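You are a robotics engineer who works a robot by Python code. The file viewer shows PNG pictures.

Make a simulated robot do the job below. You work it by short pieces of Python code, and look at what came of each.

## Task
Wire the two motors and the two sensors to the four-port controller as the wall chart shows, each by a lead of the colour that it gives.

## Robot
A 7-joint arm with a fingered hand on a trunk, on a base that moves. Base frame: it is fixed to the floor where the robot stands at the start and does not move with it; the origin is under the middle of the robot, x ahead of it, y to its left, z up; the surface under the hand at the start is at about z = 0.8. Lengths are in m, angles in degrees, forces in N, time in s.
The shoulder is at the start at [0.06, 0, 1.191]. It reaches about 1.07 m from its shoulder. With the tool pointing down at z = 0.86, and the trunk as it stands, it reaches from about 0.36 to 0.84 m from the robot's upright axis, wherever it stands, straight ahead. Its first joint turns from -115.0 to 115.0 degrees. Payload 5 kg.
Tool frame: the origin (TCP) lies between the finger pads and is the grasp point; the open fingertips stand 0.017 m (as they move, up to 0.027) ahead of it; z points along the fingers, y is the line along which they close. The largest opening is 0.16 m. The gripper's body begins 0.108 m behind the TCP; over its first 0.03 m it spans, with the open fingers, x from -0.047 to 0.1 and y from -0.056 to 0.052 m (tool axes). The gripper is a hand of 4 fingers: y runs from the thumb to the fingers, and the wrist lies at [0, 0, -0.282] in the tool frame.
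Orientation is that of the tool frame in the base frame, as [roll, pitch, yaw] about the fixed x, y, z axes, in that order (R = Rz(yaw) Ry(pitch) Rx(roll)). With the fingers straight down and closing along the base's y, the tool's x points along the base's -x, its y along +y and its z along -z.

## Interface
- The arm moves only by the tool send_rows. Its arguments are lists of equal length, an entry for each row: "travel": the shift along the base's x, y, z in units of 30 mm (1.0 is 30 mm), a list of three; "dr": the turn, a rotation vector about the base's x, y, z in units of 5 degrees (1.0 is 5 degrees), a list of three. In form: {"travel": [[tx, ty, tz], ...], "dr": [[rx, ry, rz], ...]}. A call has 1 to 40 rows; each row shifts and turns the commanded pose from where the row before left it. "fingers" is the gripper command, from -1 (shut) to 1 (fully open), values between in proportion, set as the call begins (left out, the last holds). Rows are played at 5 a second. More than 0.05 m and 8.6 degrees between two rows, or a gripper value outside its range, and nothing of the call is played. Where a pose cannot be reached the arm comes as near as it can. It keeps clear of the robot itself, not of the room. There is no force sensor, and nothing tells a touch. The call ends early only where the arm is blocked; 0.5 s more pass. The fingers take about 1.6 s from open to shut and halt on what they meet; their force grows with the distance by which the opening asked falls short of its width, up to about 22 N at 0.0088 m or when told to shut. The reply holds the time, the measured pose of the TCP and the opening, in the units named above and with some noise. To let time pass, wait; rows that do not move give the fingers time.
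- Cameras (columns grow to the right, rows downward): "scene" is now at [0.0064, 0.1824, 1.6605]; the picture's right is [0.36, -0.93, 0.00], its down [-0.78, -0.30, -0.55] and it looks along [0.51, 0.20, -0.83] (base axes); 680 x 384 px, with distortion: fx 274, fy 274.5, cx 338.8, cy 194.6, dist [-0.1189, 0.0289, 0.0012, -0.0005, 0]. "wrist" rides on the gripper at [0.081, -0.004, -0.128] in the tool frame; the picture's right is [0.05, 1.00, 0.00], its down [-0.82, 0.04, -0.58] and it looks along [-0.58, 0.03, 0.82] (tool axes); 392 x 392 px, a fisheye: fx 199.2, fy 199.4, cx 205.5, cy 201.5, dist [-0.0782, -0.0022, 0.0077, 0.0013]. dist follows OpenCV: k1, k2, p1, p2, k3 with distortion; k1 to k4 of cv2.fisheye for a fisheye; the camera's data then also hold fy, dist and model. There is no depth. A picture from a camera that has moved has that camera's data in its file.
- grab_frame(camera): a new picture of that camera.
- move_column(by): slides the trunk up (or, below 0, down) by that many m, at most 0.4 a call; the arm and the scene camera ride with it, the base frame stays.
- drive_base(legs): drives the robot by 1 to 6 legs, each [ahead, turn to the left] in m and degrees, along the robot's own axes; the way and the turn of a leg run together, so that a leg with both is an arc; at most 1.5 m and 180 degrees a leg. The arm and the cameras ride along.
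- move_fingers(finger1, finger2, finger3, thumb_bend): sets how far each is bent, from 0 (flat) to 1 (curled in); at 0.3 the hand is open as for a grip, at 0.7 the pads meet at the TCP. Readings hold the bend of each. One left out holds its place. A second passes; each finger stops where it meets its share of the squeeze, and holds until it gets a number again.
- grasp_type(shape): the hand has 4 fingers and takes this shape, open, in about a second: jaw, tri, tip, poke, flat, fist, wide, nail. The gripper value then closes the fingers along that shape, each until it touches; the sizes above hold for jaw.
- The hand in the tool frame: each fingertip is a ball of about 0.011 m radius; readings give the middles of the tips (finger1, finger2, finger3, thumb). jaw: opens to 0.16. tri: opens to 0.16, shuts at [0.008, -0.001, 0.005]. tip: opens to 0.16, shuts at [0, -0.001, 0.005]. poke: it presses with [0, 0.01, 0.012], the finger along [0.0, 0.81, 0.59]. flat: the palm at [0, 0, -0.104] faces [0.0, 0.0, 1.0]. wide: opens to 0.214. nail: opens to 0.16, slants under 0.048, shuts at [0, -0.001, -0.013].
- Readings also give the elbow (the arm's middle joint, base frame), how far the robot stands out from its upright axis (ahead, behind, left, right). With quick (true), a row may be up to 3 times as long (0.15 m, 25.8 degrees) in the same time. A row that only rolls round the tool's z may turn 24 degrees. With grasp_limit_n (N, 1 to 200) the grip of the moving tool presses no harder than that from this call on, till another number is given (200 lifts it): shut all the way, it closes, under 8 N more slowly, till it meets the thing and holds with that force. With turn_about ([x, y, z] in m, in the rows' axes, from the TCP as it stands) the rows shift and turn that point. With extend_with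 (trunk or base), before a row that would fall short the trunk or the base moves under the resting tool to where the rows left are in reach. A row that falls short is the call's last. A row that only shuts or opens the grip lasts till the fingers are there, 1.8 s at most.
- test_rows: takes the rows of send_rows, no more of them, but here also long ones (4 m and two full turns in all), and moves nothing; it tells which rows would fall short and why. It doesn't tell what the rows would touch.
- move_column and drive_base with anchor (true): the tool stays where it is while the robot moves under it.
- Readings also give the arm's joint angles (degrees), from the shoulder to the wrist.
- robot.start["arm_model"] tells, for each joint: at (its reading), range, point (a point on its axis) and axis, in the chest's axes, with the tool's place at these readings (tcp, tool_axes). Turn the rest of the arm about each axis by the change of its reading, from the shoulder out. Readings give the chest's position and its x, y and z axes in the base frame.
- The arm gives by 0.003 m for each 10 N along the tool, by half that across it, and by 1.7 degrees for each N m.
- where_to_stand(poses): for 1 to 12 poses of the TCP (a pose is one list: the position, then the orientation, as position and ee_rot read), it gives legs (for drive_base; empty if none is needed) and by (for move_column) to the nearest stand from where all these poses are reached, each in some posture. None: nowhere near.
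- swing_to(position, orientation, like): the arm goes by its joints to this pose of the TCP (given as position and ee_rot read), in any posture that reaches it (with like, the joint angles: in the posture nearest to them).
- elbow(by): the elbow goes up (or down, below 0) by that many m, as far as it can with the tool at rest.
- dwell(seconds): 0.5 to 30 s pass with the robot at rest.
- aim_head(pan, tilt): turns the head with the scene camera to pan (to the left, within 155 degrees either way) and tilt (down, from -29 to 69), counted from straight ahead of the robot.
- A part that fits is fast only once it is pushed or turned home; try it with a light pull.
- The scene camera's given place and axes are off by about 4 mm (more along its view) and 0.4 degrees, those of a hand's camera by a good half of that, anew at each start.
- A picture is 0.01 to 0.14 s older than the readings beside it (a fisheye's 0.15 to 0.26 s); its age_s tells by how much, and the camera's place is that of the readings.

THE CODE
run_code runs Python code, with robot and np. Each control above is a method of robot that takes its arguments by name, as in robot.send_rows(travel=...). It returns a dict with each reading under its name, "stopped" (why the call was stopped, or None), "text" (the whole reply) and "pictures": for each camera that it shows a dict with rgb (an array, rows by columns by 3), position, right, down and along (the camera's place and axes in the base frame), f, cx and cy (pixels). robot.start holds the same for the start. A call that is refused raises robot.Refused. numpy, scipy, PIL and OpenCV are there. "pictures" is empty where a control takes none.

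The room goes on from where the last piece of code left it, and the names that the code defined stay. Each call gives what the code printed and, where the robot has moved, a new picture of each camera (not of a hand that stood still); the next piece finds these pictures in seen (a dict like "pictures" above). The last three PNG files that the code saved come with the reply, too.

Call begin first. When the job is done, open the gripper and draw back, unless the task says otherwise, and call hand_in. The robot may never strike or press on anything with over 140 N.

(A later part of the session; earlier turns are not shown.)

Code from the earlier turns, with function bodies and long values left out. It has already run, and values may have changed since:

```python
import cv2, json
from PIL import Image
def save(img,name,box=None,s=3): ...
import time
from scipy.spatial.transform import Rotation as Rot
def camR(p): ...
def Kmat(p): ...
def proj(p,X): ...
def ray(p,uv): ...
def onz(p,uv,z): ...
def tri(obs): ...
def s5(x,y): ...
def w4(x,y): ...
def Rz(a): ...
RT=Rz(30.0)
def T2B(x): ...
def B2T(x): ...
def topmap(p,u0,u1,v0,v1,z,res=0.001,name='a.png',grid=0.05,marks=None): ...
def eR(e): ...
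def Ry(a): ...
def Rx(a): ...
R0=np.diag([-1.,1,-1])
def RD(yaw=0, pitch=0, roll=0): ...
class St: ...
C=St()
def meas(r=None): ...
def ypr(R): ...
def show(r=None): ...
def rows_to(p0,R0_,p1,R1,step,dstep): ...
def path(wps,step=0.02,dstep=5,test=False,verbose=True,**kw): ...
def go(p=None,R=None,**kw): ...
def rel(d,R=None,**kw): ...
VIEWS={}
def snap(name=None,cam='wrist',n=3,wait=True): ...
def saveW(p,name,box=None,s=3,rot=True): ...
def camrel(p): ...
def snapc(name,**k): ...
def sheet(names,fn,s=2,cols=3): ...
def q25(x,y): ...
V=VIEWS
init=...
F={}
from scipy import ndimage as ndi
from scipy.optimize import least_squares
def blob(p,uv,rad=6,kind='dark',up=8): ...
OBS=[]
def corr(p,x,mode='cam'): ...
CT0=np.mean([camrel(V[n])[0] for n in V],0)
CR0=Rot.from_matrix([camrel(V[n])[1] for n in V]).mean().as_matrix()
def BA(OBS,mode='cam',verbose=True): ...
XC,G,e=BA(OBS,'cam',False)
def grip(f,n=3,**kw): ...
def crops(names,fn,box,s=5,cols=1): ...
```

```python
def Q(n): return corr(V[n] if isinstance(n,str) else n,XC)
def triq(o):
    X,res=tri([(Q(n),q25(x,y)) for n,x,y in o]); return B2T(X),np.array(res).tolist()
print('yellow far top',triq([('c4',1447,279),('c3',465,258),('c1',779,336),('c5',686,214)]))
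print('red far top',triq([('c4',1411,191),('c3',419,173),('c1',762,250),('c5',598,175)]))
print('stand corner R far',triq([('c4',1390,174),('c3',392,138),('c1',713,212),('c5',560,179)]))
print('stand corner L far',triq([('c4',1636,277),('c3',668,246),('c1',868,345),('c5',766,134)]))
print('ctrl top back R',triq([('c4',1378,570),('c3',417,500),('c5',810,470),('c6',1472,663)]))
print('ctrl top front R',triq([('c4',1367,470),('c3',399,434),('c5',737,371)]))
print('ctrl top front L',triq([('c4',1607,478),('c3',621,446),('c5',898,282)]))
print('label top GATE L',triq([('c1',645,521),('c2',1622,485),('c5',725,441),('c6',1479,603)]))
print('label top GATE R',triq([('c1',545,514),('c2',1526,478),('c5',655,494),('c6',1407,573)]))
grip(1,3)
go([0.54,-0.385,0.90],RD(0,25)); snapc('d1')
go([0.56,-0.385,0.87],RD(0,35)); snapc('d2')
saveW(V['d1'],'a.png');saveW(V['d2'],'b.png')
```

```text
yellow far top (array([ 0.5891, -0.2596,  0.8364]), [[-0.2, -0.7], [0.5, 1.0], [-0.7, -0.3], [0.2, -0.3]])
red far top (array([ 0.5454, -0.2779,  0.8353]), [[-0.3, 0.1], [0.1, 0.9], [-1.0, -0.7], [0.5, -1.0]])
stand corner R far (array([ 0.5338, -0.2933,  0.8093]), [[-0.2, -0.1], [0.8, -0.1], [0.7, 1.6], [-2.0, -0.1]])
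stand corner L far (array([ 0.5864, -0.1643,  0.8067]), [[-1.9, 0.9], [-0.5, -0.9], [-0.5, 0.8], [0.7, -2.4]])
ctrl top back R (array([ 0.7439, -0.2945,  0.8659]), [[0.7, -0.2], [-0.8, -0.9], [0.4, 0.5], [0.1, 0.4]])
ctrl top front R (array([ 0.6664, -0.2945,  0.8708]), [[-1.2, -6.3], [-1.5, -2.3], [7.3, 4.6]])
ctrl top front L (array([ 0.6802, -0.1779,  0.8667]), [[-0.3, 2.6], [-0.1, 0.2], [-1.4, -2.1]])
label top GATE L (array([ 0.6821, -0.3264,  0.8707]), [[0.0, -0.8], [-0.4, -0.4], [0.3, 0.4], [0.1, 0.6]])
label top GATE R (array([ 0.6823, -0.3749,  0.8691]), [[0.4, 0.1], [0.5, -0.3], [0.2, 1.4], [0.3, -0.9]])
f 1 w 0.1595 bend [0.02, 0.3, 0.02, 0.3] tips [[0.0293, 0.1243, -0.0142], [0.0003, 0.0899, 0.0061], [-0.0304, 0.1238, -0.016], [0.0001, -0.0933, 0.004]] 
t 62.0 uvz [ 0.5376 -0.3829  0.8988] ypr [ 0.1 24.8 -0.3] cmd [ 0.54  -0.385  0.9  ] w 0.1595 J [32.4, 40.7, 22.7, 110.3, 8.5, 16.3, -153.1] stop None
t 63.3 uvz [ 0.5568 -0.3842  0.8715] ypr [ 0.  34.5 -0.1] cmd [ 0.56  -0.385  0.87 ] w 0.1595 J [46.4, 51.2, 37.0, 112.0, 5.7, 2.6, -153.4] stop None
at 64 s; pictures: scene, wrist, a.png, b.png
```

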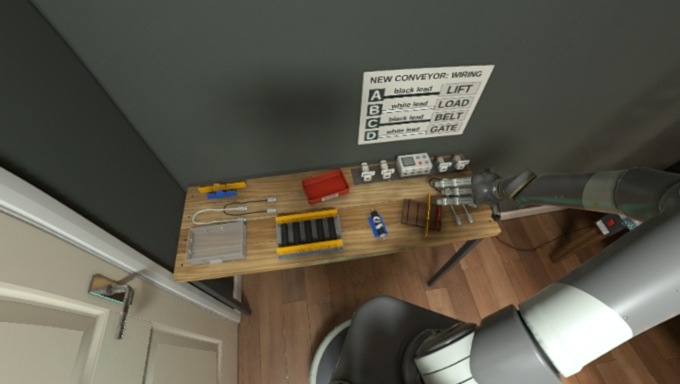

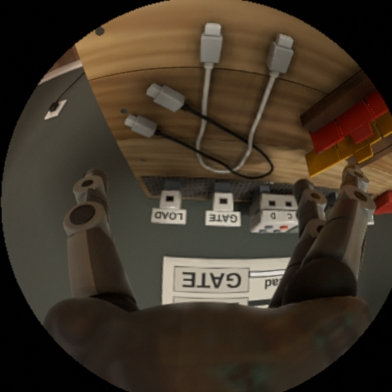

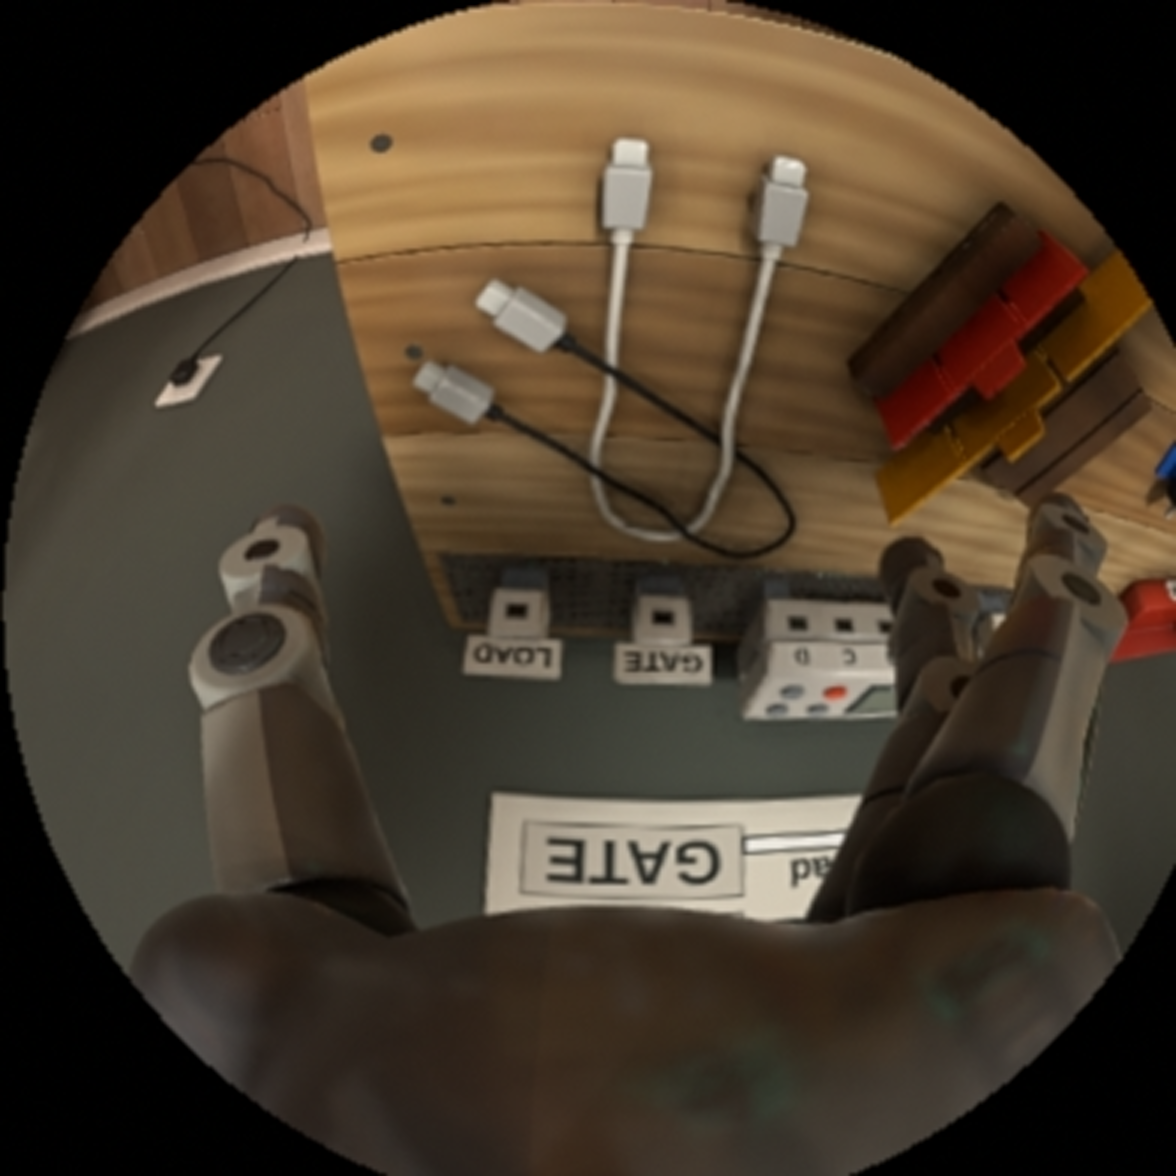

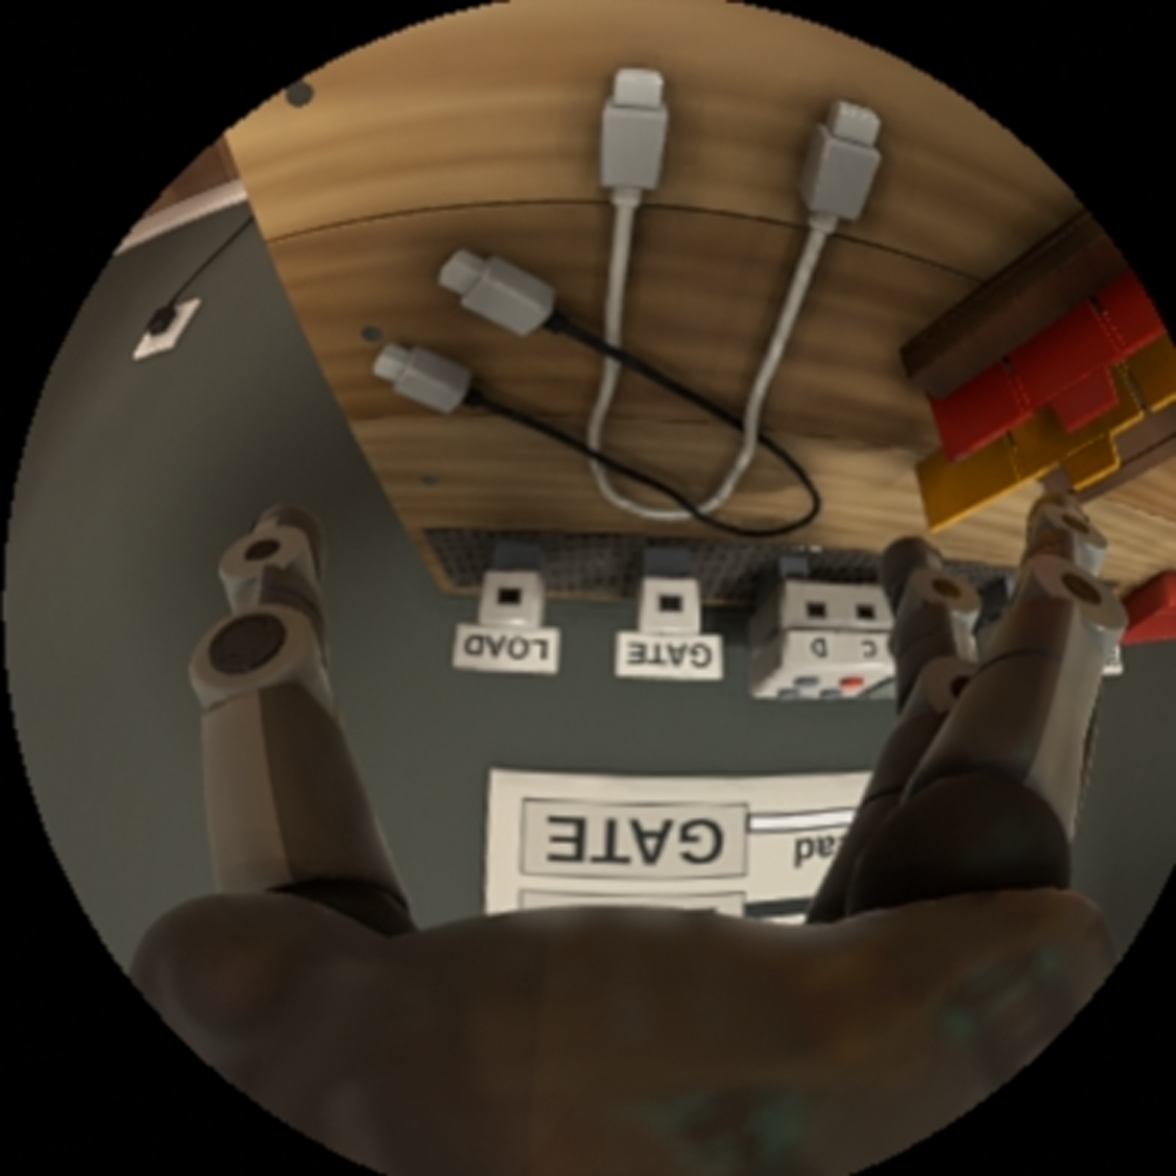

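```python
go([0.53,-0.385,0.95],RD(0,15))
saveW(V['d2'],'a.png',(115,10,305,145),8)
saveW(V['d2'],'b.png',(140,170,305,240),8)
saveW(V['d1'],'c.png',(125,35,285,150),8)
```

```text
t 65.4 uvz [ 0.5287 -0.382   0.9488] ypr [ 0.2 15.2 -0.1] cmd [ 0.53  -0.385  0.95 ] w 0.1595 J [25.4, 34.9, 17.8, 105.2, -9.1, 34.6, -140.3] stop None
at 65 s; pictures: scene, wrist, a.png, b.png, c.png
```

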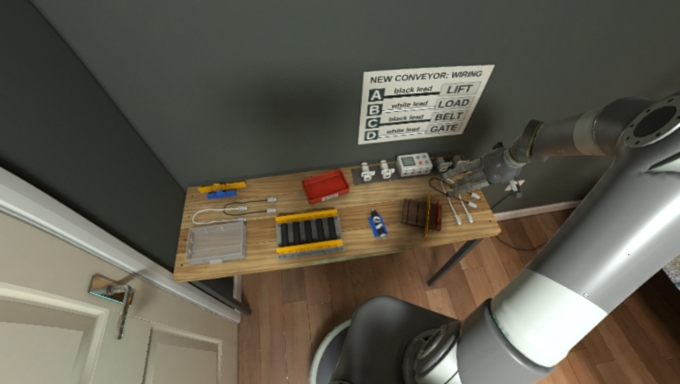

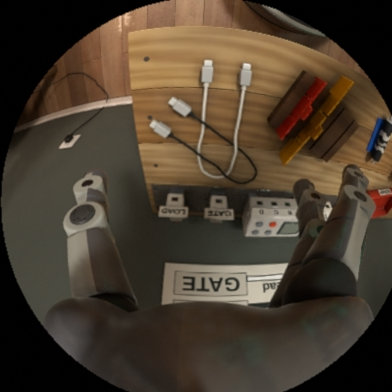

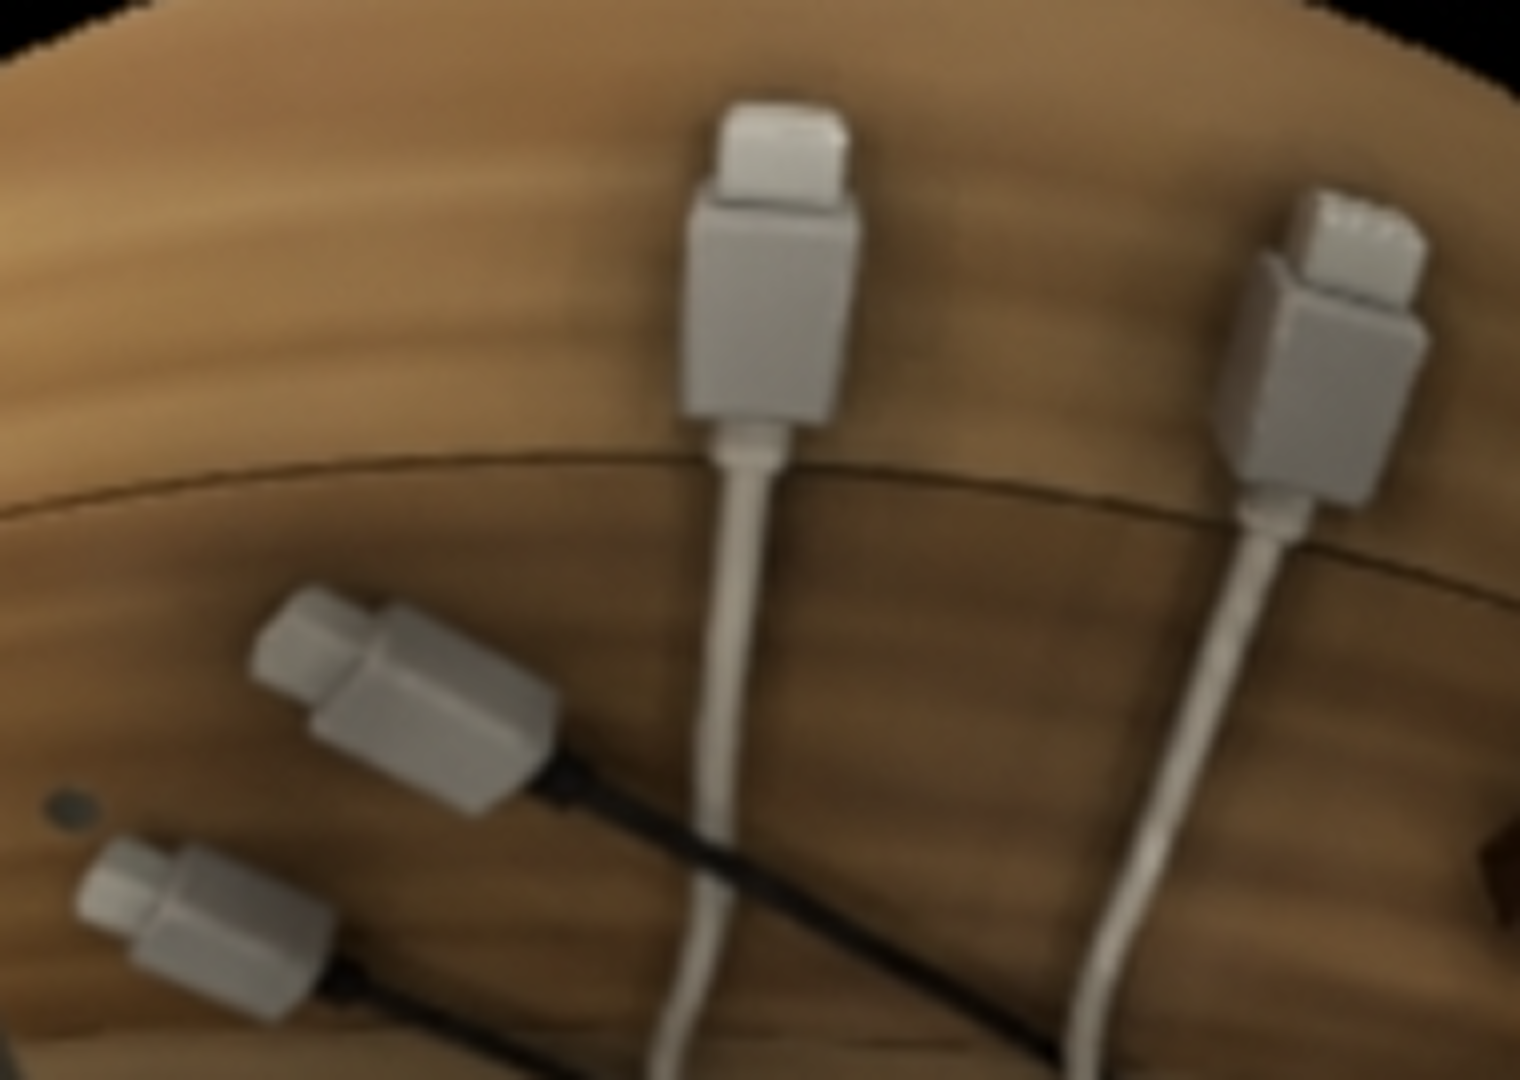

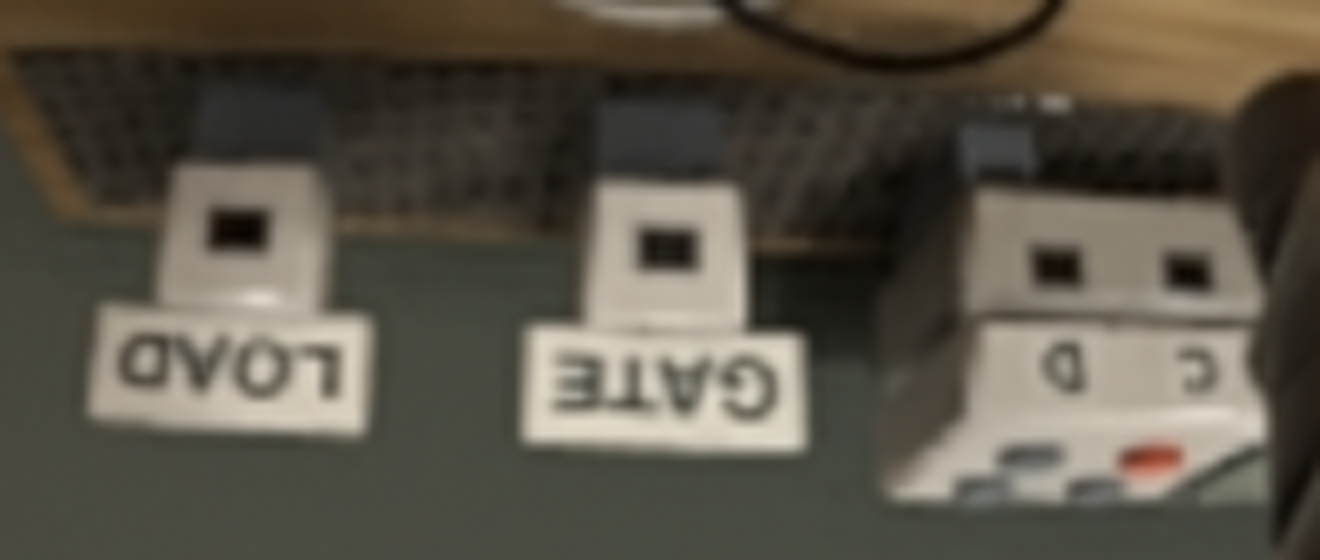

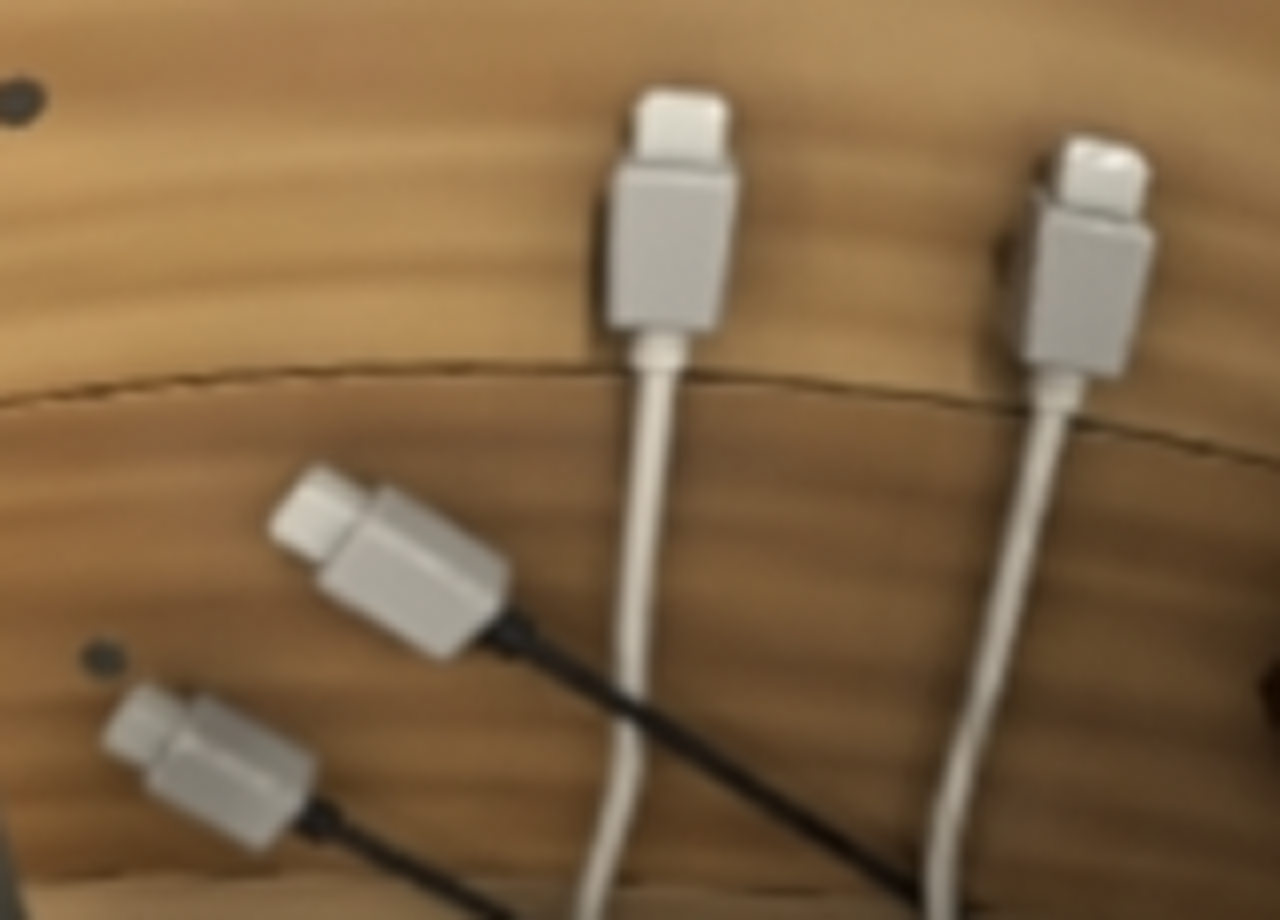

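```python
DIM=dict(Lb=0.022,Wb=0.013,Hb=0.011,Ln=0.010,Wn=0.010,Hn=0.0075,zn=0.0,ch=0.001,Lr=0.005,Rr=0.003,Rc=0.002)
def prism(x0,x1,ring0,ring1):
    n=len(ring0); A=np.c_[np.full(n,x0),ring0]; B=np.c_[np.full(n,x1),ring1]
    fs=[np.array([A[i],A[(i+1)%n],B[(i+1)%n],B[i]]) for i in range(n)]+[A[::-1],B]
    return fs
def rect(w,h,z=0): return np.array([[w/2,z-h/2],[w/2,z+h/2],[-w/2,z+h/2],[-w/2,z-h/2]])
def circ(r,n=8): a=(np.arange(n)+.5)*2*np.pi/n; return np.c_[np.cos(a),np.sin(a)]*r/np.cos(np.pi/n)**.5
def plug_parts(D,cable=True):
    d=D; parts=[]
    if cable: parts.append(('cab',prism(-d['Lb']-d['Lr']-0.010,-d['Lb']-d['Lr'],circ(d['Rc']),circ(d['Rc']))))
    parts.append(('rel',prism(-d['Lb']-d['Lr'],-d['Lb'],circ(d['Rr']),circ(d['Rr']))))
    parts.append(('body',prism(-d['Lb'],0,rect(d['Wb'],d['Hb']),rect(d['Wb'],d['Hb']))))
    r=rect(d['Wn'],d['Hn'],d['zn'])
    parts.append(('nose',prism(0,d['Ln']-d['ch'],r,r)))
    parts.append(('tip',prism(d['Ln']-d['ch'],d['Ln'],r,rect(d['Wn']-2*d['ch'],d['Hn']-2*d['ch'],d['zn']))))
    return parts
def render_labels(p,parts,pos,R,box,ss=6):
    H=(box[3]-box[1])*ss; Wd=(box[2]-box[0])*ss
    lab=np.zeros((H,Wd),np.uint8); cl=R.T@(p['position']-pos)
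    def key(pt):
        xs=np.concatenate([f[:,0] for f in pt[1][1]]); return -max(xs.min()-cl[0],cl[0]-xs.max(),0)
    for ip,(nm,fs) in sorted(enumerate(parts),key=key):
        cen=np.concatenate(fs).mean(0)
        for i,f in enumerate(fs):
            nrm=np.cross(f[1]-f[0],f[2]-f[1]); fc=f.mean(0)
            if nrm@(fc-cen)<0: nrm=-nrm
            if nrm@(cl-fc)<=0: continue
            uv=(proj(p,f@R.T+pos)-[box[0],box[1]]+.5)*ss-.5
            j=i if nm not in('cab','rel') else 0
            cv2.fillConvexPoly(lab,np.round(uv*16).astype(np.int32),1+ip*6+j,cv2.LINE_8,4)
    return lab
def down(m,ss,sig):
    a=cv2.resize(m.astype(np.float32),(m.shape[1]//ss,m.shape[0]//ss),interpolation=cv2.INTER_AREA) if False else cv2.GaussianBlur(m.astype(np.float32),(0,0),sig*ss)
    return cv2.resize(a,(m.shape[1]//ss,m.shape[0]//ss),interpolation=cv2.INTER_AREA)
class FitView:
    def __init__(s,p,parts,pos,R,band=3,bgsp=7,excl=None,sig=0.6,ss=6):
        s.p=p; s.sig=sig; s.ss=ss
        pts=np.concatenate([np.concatenate(f) for n,f in parts])@R.T+pos; uv=proj(p,pts)
        h,w=p['rgb'].shape[:2]
        s.box=(max(0,int(uv[:,0].min())-6),max(0,int(uv[:,1].min())-6),min(w,int(uv[:,0].max())+8),min(h,int(uv[:,1].max())+8)); b=s.box
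        s.img=p['rgb'][b[1]:b[3],b[0]:b[2]].astype(np.float32)
        lab=render_labels(p,[q for q in parts if q[0]!='cab'],pos,R,b,1)
        s.m=ndi.binary_dilation(lab>0,iterations=band)
        if excl is not None: s.m&=~excl[b[1]:b[3],b[0]:b[2]]
        yy,xx=np.nonzero(s.m); gs=[]
        for gy in np.arange(yy.min(),yy.max()+bgsp,bgsp):
            for gx in np.arange(xx.min(),xx.max()+bgsp,bgsp):
                g=np.exp(-((yy-gy)**2+(xx-gx)**2)/(2*(bgsp*.6)**2))
                if g.max()>.3: gs.append(g)
        B=np.array(gs).T; s.B=B/B.sum(1,keepdims=True); s.y=s.img[s.m]
    def res(s,parts,pos,R,keep=False):
        lab=render_labels(s.p,parts,pos,R,s.box,s.ss)
        ids=[i for i in np.unique(lab) if i]
        M=np.array([down(lab==i,s.ss,s.sig)[s.m] for i in ids]).T
        A=np.c_[M,s.B*(1-M.sum(1))[:,None]]
        c=np.linalg.solve(A.T@A+1e-2*np.eye(A.shape[1]),A.T@(s.y-s.y.mean(0)))
        pr=A@c+s.y.mean(0)
        if keep: s.pred=s.img.copy(); s.pred[s.m]=pr; s.lab=lab
        return (pr-s.y).ravel()
    def vis(s,z=10):
        a=cv2.resize(s.img,None,fx=z,fy=z,interpolation=cv2.INTER_CUBIC); b=cv2.resize(s.pred,None,fx=z,fy=z,interpolation=cv2.INTER_CUBIC)
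        l=cv2.resize(s.lab,(a.shape[1],a.shape[0]),interpolation=cv2.INTER_NEAREST)
        e=(l!=np.roll(l,1,0))|(l!=np.roll(l,1,1)); g=200/max(np.percentile(a,99),60); a=a*g;b=b*g; c=a.copy(); c[e]=(255,0,255)
        return np.clip(np.hstack([a,c,b]),0,255).astype(np.uint8)
def lm(f,x0,steps,iters=12,verbose=False):
    x=np.array(x0,float); steps=np.array(steps,float); r=f(x); lam=1e-2
    def rho(r): return (np.sqrt(1+(r/8)**2)-1).sum()
    for it in range(iters):
        J=np.array([(f(x+np.eye(len(x))[i]*steps)-f(x-np.eye(len(x))[i]*steps))/2 for i in range(len(x))]).T
        w=1/np.sqrt(1+(r/8)**2); Hs=J.T@(J*w[:,None]); g=J.T@(r*w); ok=False
        for k in range(6):
            dx=-np.linalg.solve(Hs+lam*np.diag(np.diag(Hs))+1e-9*np.eye(len(x)),g)
            best=None
            for a in (1,2):
                r2=f(x+a*dx*steps)
                if rho(r2)<rho(r) and (best is None or rho(r2)<rho(best[1])): best=(a,r2)
            if best: x=x+best[0]*dx*steps; r=best[1]; lam/=3; ok=True; break
            lam*=5
        if not ok or np.abs(dx).max()<0.05: break
    return x,np.sqrt((r**2).mean()),np.sqrt(np.diag(np.linalg.pinv(Hs)))*steps*np.sqrt((r**2).mean())*3
def stackv(ims,fn):
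    w=max(i.shape[1] for i in ims); Image.fromarray(np.vstack([np.pad(i,((0,4),(0,w-i.shape[1]),(0,0))) for i in ims])).save(fn)
def PR(yaw,pitch=0,roll=0): return Rz(yaw)@Ry(-pitch)@Rx(roll)
# init from top maps
pl={'W1':(0.461,-0.383,180),'W2':(0.461,-0.335,180),'K1':(0.517,-0.420,-127),'K2':(0.552,-0.449,-127)}
for k,(u,v,y) in pl.items():
    for n in ['d2','d1']:
        pass
topmap(Q('d1'),0.42,0.60,-0.48,-0.30,0.811,0.0002,'a.png',grid=0.01);
```

```text
at 65 s; pictures: a.png
```

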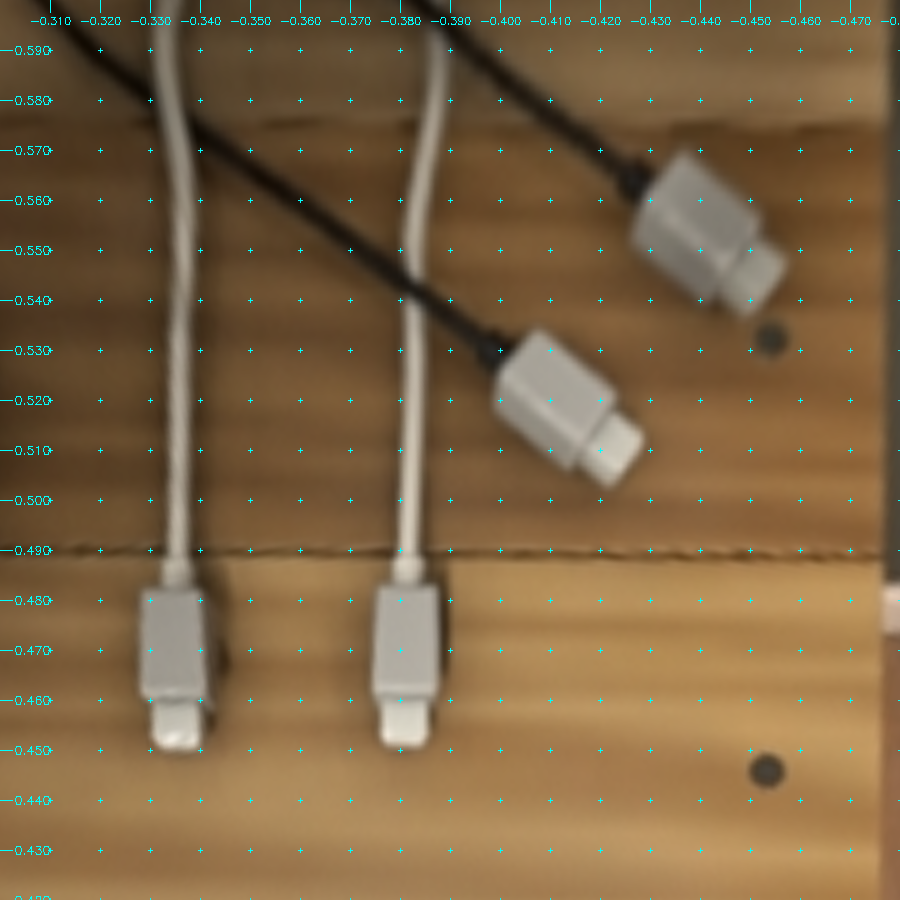

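```python
pl={'W1':[0.461,-0.381,0.8055,180],'W2':[0.461,-0.3345,0.8055,180],'K1':[0.5135,-0.418,0.8055,-127],'K2':[0.548,-0.448,0.8055,-127]}
vs=['d2','d1','w2','c5']
def pose4(x): return T2B(x[:3]),RT@PR(x[3])
t0=time.time()
# per-view poses (u,v,yaw) soak up the camera's pose error; sizes are shared
PV={}
for k in pl:
    for n in vs:
        parts=plug_parts(DIM); x0=np.array(pl[k]); 
        for rep in range(2):
            fv=FitView(Q(n),parts,*pose4(x0),band=4-rep)
            x,rms,sd=lm(lambda y: fv.res(parts,*pose4([y[0],y[1],x0[2],y[2]])),x0[[0,1,3]],[3e-4,3e-4,1.5],6)
            x0[[0,1,3]]=x
        PV[k,n]=x0.copy(); print(k,n,x0,round(rms,2))
print(time.time()-t0)
dk=['Lb','Wb','Hb','Ln','Wn','Hn','zn','ch','Lr','Rr']
for outer in range(2):
    FV={kn:FitView(Q(kn[1]),plug_parts(DIM),*pose4(PV[kn])) for kn in PV if kn[1]!='w2'}
    def fd(y):
        D=dict(DIM,**dict(zip(dk,y))); parts=plug_parts(D); out=[]
        for kn,fv in FV.items():
            x=PV[kn].copy(); x[2]=0.8+D['Hb']/2
            out.append(fv.res(parts,*pose4(x)))
        return np.concatenate(out)
    y,rms,sd=lm(fd,[DIM[k] for k in dk],[3e-4]*len(dk),3)
    DIM.update(dict(zip(dk,y))); print({k:round(v*1000,2) for k,v in DIM.items()},rms)
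    parts=plug_parts(DIM)
    for kn,fv in FV.items():
        x0=PV[kn]; x0[2]=0.8+DIM['Hb']/2
        x,rms,sd=lm(lambda y: fv.res(parts,*pose4([y[0],y[1],x0[2],y[2]])),x0[[0,1,3]],[3e-4,3e-4,1.5],3); x0[[0,1,3]]=x
    print(time.time()-t0)
for kn,fv in FV.items(): fv.res(parts,*pose4(PV[kn]),keep=True)
stackv([FV[k,'d2'].vis(8) for k in pl],'a.png')
```

```text
W1 d2 [  0.4612  -0.381    0.8055 178.7198] 8.5
W1 d1 [  0.4603  -0.3809   0.8055 178.8574] 9.06
W1 w2 [  0.4612  -0.3804   0.8055 177.9612] 8.1
W1 c5 [  0.4617  -0.381    0.8055 177.1443] 7.58
W2 d2 [  0.4605  -0.3345   0.8055 181.6302] 7.11
W2 d1 [  0.4595  -0.3346   0.8055 181.7884] 8.37
W2 w2 [  0.4606  -0.3342   0.8055 181.3067] 8.58
W2 c5 [  0.4611  -0.3347   0.8055 179.6519] 6.85
K1 d2 [   0.5131   -0.4191    0.8055 -125.1175] 8.64
K1 d1 [   0.5131   -0.4188    0.8055 -127.9543] 11.12
K1 w2 [   0.5162   -0.4202    0.8055 -130.3997] 6.18
K1 c5 [   0.5159   -0.4208    0.8055 -129.5889] 6.68
K2 d2 [   0.5497   -0.4477    0.8055 -144.5793] 8.24
K2 d1 [   0.5481   -0.4476    0.8055 -125.5944] 9.52
K2 w2 [   0.5515   -0.4493    0.8055 -130.4836] 7.25
K2 c5 [   0.5512   -0.4496    0.8055 -130.4557] 6.8
25.089664697647095
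{'Lb': np.float64(22.07), 'Wb': np.float64(12.63), 'Hb': np.float64(10.85), 'Ln': np.float64(9.51), 'Wn': np.float64(9.23), 'Hn': np.float64(7.39), 'zn': np.float64(-0.11), 'ch': np.float64(0.55), 'Lr': np.float64(5.1), 'Rr': np.float64(2.69), 'Rc': 2.0} 8.066648566089867
50.27096939086914
{'Lb': np.float64(22.13), 'Wb': np.float64(12.52), 'Hb': np.float64(10.67), 'Ln': np.float64(9.1), 'Wn': np.float64(9.22), 'Hn': np.float64(5.89), 'zn': np.float64(0.67), 'ch': np.float64(0.97), 'Lr': np.float64(4.94), 'Rr': np.float64(2.62), 'Rc': 2.0} 7.912974670411658
67.42101836204529
at 65 s; pictures: a.png
```

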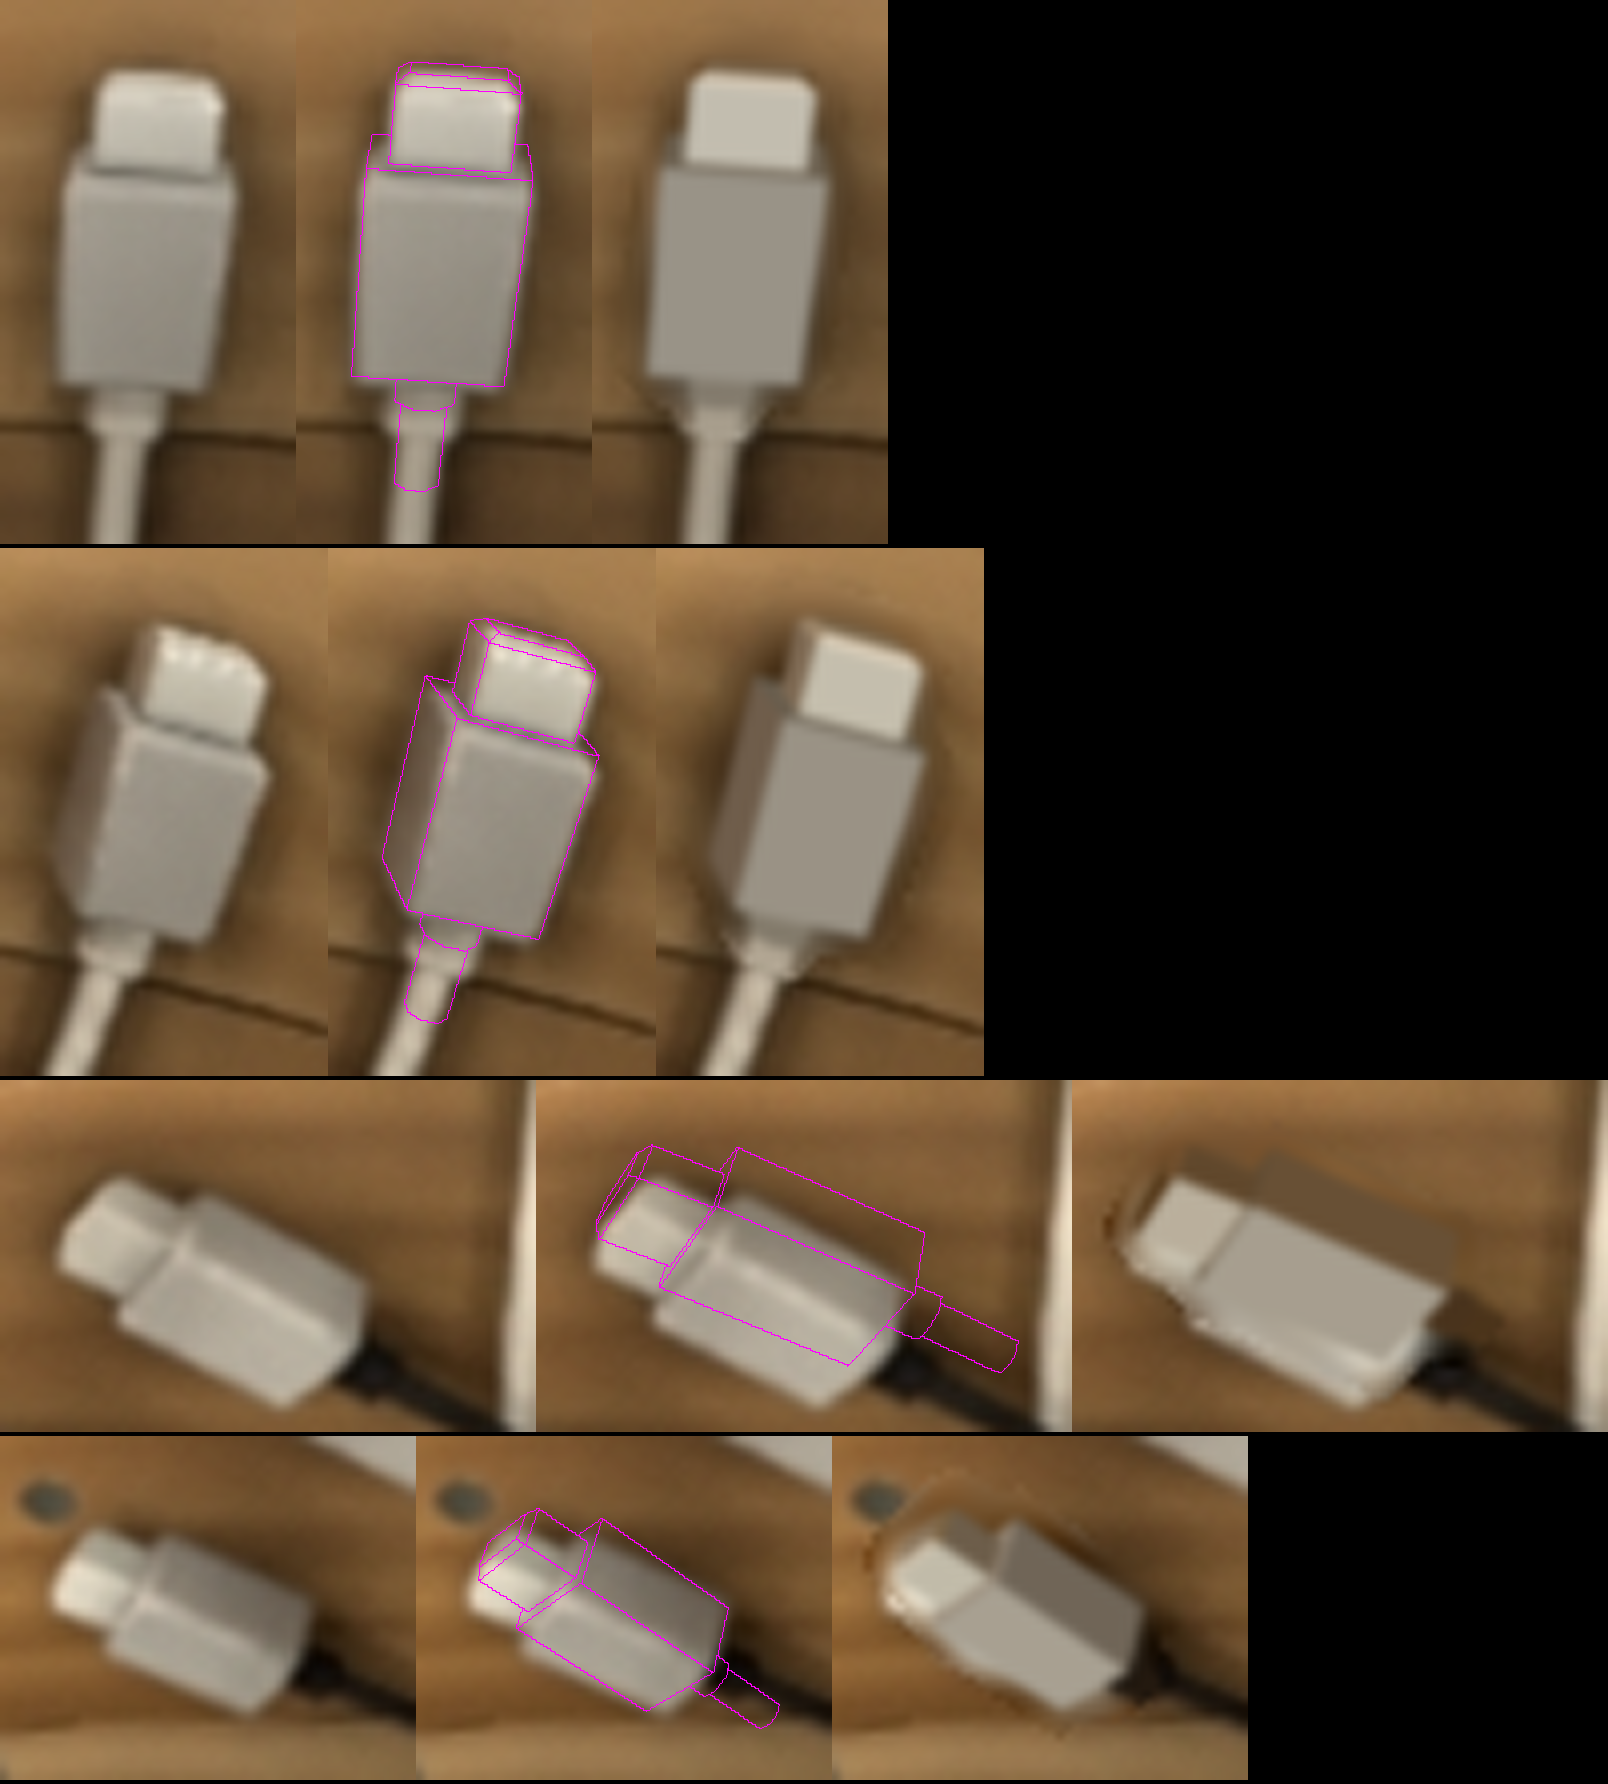

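```python
_init=FitView.__init__
def init2(s,*a,**k):
    _init(s,*a,**k); y=s.y; s.chr=(y[:,0]-y[:,2])/(y.sum(1)+20)*500
def res2(s,parts,pos,R,keep=False):
    lab=render_labels(s.p,parts,pos,R,s.box,s.ss)
    ids=[i for i in np.unique(lab) if i]
    M=np.array([down(lab==i,s.ss,s.sig)[s.m] for i in ids]).T
    T=M.sum(1); Bg=s.B*(1-T)[:,None]
    A=np.c_[M,Bg]; g=s.y.mean(1); mu=g.mean()
    c=np.linalg.solve(A.T@A+1e-2*np.eye(A.shape[1]),A.T@(g-mu)); pr=A@c+mu
    A2=np.c_[T,Bg]; mu2=s.chr.mean()
    c2=np.linalg.solve(A2.T@A2+1e-2*np.eye(A2.shape[1]),A2.T@(s.chr-mu2)); pr2=A2@c2+mu2
    if keep: s.pred=s.img.copy(); s.pred[s.m]=pr[:,None]; s.lab=lab
    return np.r_[pr-g,(pr2-s.chr)*0.7]
FitView.__init__=init2; FitView.res=res2
DIM=dict(Lb=0.022,Wb=0.0128,Hb=0.011,Ln=0.0098,Wn=0.0095,Hn=0.0075,zn=0.0,ch=0.001,Lr=0.007,Rr=0.0031,Rc=0.002)
pl={'W1':[0.461,-0.381,0.8055,178.7],'W2':[0.4606,-0.3345,0.8055,181.5],'K1':[0.516,-0.4205,0.8055,-130],'K2':[0.5513,-0.4495,0.8055,-130.4]}
vs=['d2','d1','c2']; t0=time.time()
PV={(k,n):np.array(pl[k]) for k in pl for n in vs}
dk=['Lb','Wb','Hb','Ln','Wn','Hn','ch','Lr','Rr']
PV.pop(('W1','c2'));PV.pop(('W2','c2'))
for outer in range(3):
    parts=plug_parts(DIM)
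    FV={kn:FitView(Q(kn[1]),parts,*pose4(PV[kn]),sig=0.5,bgsp=9) for kn in PV}
    for kn,fv in FV.items():
        x0=PV[kn]; x0[2]=0.8+DIM['Hb']/2
        x,rms,sd=lm(lambda y: fv.res(parts,*pose4([y[0],y[1],x0[2],y[2]])),x0[[0,1,3]],[3e-4,3e-4,1.5],5); x0[[0,1,3]]=x
        if outer==2: print(kn,x0,round(rms,2))
    if outer==2: break
    y,rms,sd=lm(fd,[DIM[k] for k in dk],[3e-4]*len(dk),3)
    DIM.update(dict(zip(dk,map(float,y)))); print({k:round(v*1000,2) for k,v in DIM.items()},rms,time.time()-t0)
for kn,fv in FV.items(): fv.res(parts,*pose4(PV[kn]),keep=True)
stackv([FV[k,'d2'].vis(8) for k in pl],'a.png')
```

```text
{'Lb': 21.83, 'Wb': 12.49, 'Hb': 10.73, 'Ln': 9.1, 'Wn': 9.46, 'Hn': 5.96, 'zn': 0.0, 'ch': 1.21, 'Lr': 7.42, 'Rr': 2.6, 'Rc': 2.0} 6.7500421044749315 19.821361541748047
{'Lb': 21.86, 'Wb': 12.48, 'Hb': 10.52, 'Ln': 8.97, 'Wn': 9.46, 'Hn': 5.81, 'zn': 0.0, 'ch': 1.22, 'Lr': 7.56, 'Rr': 2.46, 'Rc': 2.0} 6.68302344152353 35.589781522750854
('W1', 'd2') [  0.4621  -0.381    0.8053 178.8009] 6.1
('W1', 'd1') [  0.461   -0.3809   0.8053 178.8158] 6.89
('W2', 'd2') [  0.4618  -0.3337   0.8053 180.7588] 7.45
('W2', 'd1') [  0.4604  -0.3342   0.8053 180.8924] 7.62
('K1', 'd2') [   0.5181   -0.4206    0.8053 -129.7664] 5.5
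('K1', 'd1') [   0.516    -0.4201    0.8053 -129.3544] 5.98
('K1', 'c2') [   0.5172   -0.4205    0.8053 -128.8808] 5.97
('K2', 'd2') [   0.5541   -0.4501    0.8053 -130.2813] 7.48
('K2', 'd1') [   0.5517   -0.4492    0.8053 -129.3177] 7.03
('K2', 'c2') [   0.5528   -0.4495    0.8053 -128.6151] 6.57
at 65 s; pictures: a.png
```

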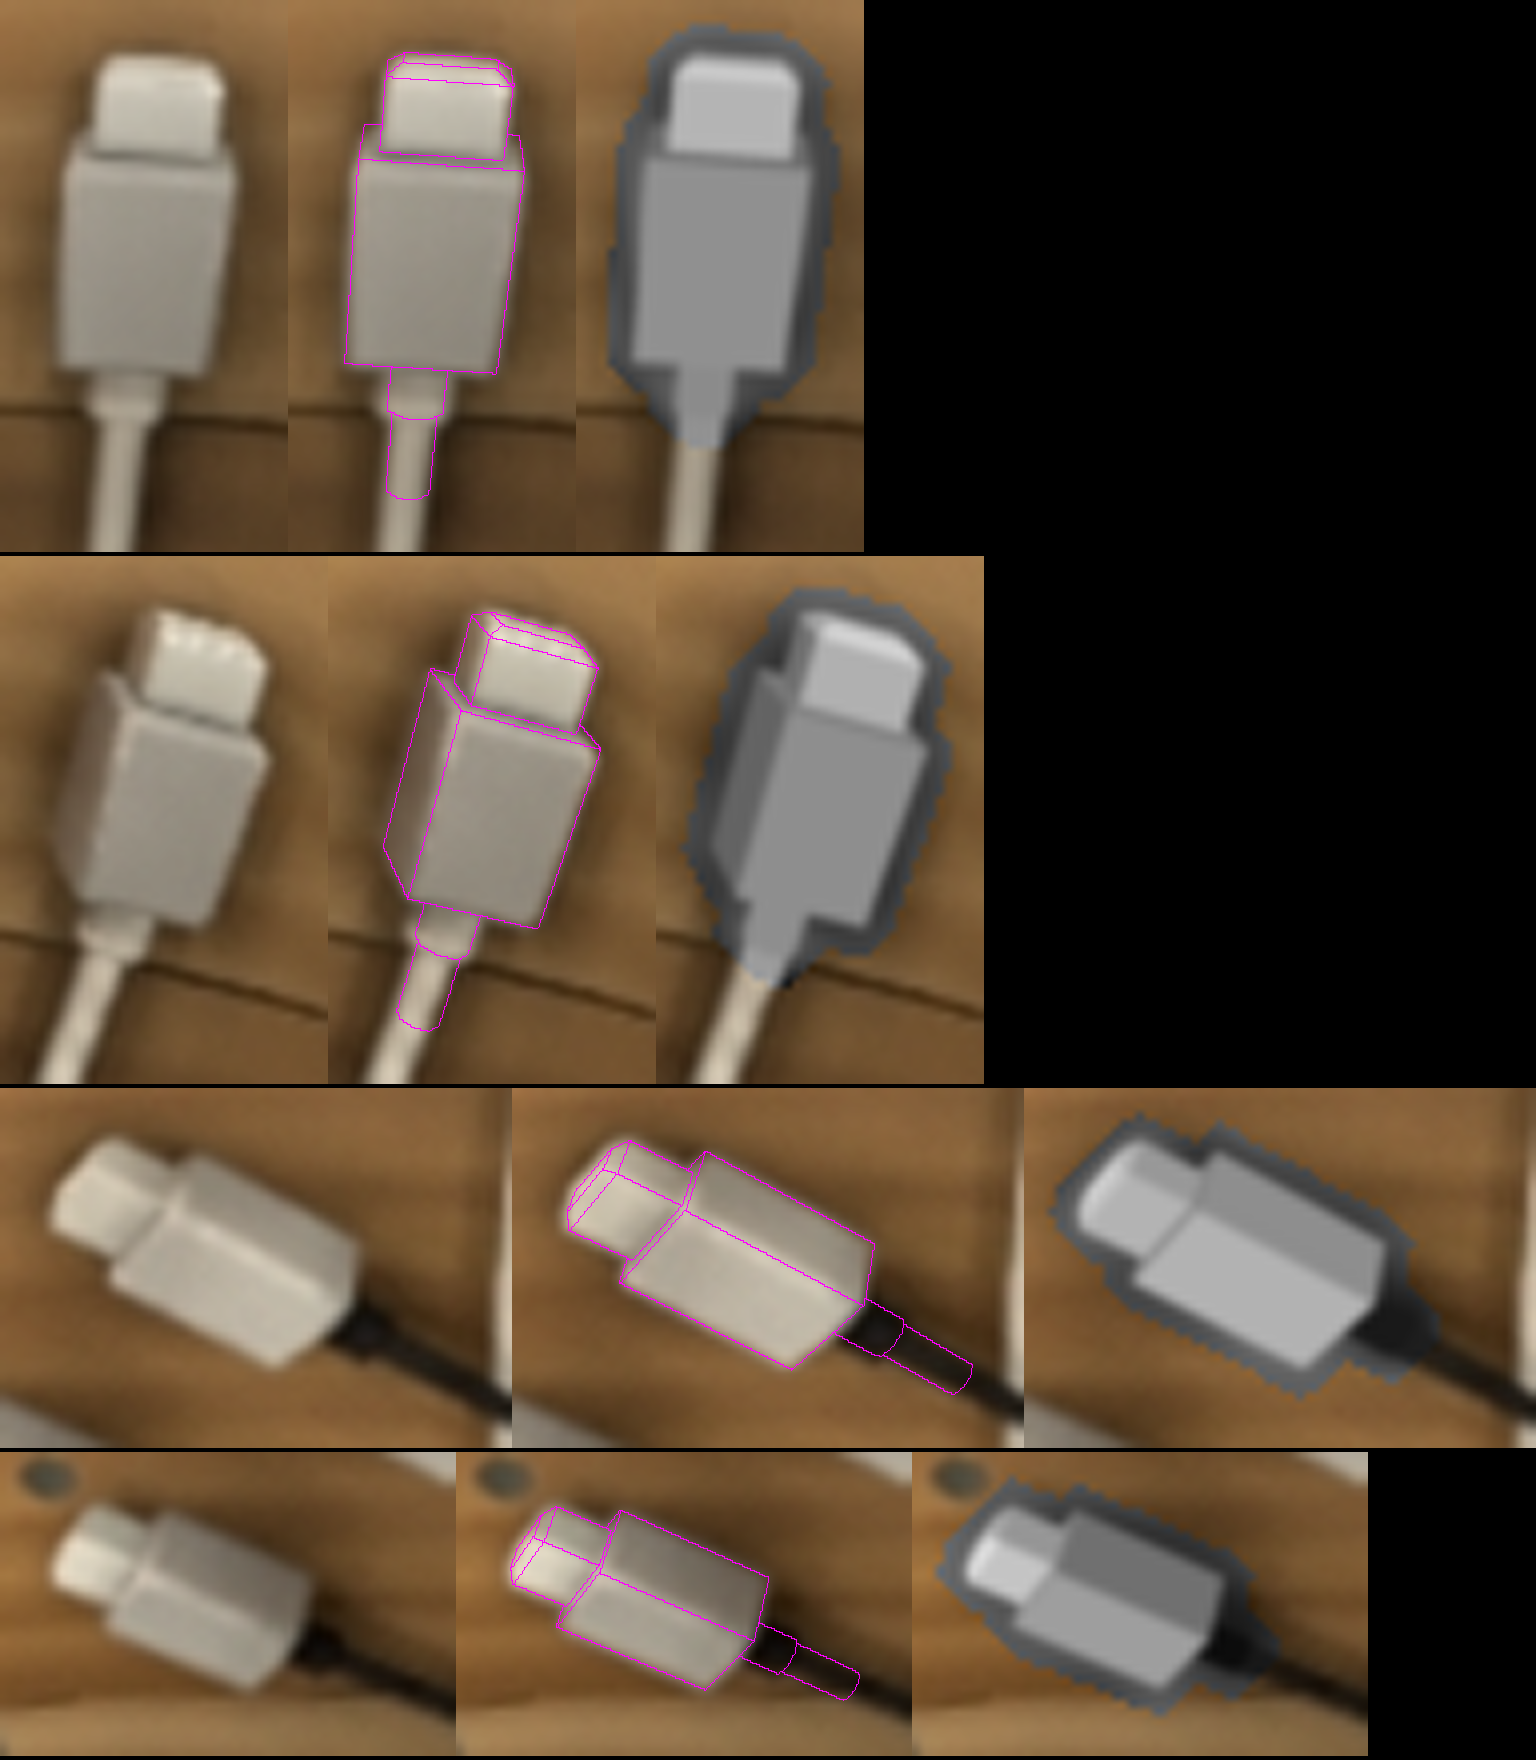

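```python
DIM.update(Lb=0.022,Wb=0.0126,Hb=0.0108,Ln=0.0093,Wn=0.0095,Hn=0.0066,ch=0.0012,Lr=0.0076,Rr=0.0028)
go([0.52,-0.37,1.0],RD(0,0))
def mf(**k):
    C.last=r=robot.move_fingers(**k); print(k,'w',r['grip_width'],'bend',r['bend'],'tips',r['fingertips'],r['stopped'] or ''); return r
mf(finger1=0,finger2=0.62,finger3=0,thumb_bend=0.62)
for b in [0.7,0.8,0.9,1.0]:
    mf(finger3=b)
    if b in(0.8,1.0): snapc('f3_%g'%b)
mf(finger1=1.0); snapc('f1_1')
mf(finger1=0)
saveW(V['f3_1'],'a.png',(50,110,392,330),4);saveW(V['f1_1'],'b.png',(50,110,392,330),4)
```

```text
t 67.0 uvz [ 0.5178 -0.3689  0.999 ] ypr [-0.1  0.1 -0.1] cmd [ 0.52 -0.37  1.  ] w 0.1595 J [14.1, 33.2, 10.6, 95.7, -23.4, 60.3, -136.9] stop None
{'finger1': 0, 'finger2': 0.62, 'finger3': 0, 'thumb_bend': 0.62} w 0.1837 bend [0.0, 0.47, 0.0, 0.32] tips [[0.0298, 0.1265, -0.0159], [0.0003, 0.0552, 0.0141], [-0.0303, 0.1264, -0.0159], [-0.0002, -0.0678, 0.013]] 
{'finger3': 0.7} w 0.1747 bend [0.0, 0.53, 0.18, 0.62] tips [[0.0298, 0.1265, -0.0159], [0.0001, 0.0402, 0.0141], [-0.0297, 0.1063, -0.0008], [-0.0001, -0.0588, 0.013]] 
{'finger3': 0.8} w 0.1557 bend [0.0, 0.58, 0.35, 0.62] tips [[0.0298, 0.1265, -0.0159], [0.0005, 0.0328, 0.0101], [-0.03, 0.0802, 0.0094], [0.0001, -0.0395, 0.0085]] 
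{'finger3': 0.9} w 0.1444 bend [0.0, 0.62, 0.51, 0.62] tips [[0.0298, 0.1265, -0.0159], [0.0007, 0.0273, 0.0068], [-0.0297, 0.0451, 0.0151], [-0.0001, -0.0292, 0.0042]] 
{'finger3': 1.0} w 0.1442 bend [0.0, 0.62, 0.63, 0.62] tips [[0.0298, 0.1265, -0.0159], [0.0007, 0.0273, 0.0068], [-0.0297, 0.0199, 0.011], [-0.0001, -0.0292, 0.0042]] 
{'finger1': 1.0} w 0.1227 bend [0.18, 0.62, 0.79, 0.62] tips [[0.0302, 0.1066, -0.0004], [0.0007, 0.0273, 0.0068], [-0.0302, -0.0133, -0.0036], [-0.0001, -0.0292, 0.0042]] 
{'finger1': 0} w 0.1324 bend [0.1, 0.62, 0.85, 0.62] tips [[0.0301, 0.1151, -0.0076], [0.0007, 0.0273, 0.0068], [-0.0299, -0.021, -0.0153], [-0.0001, -0.0292, 0.0042]]
at 78 s; pictures: scene, wrist, a.png, b.png
```

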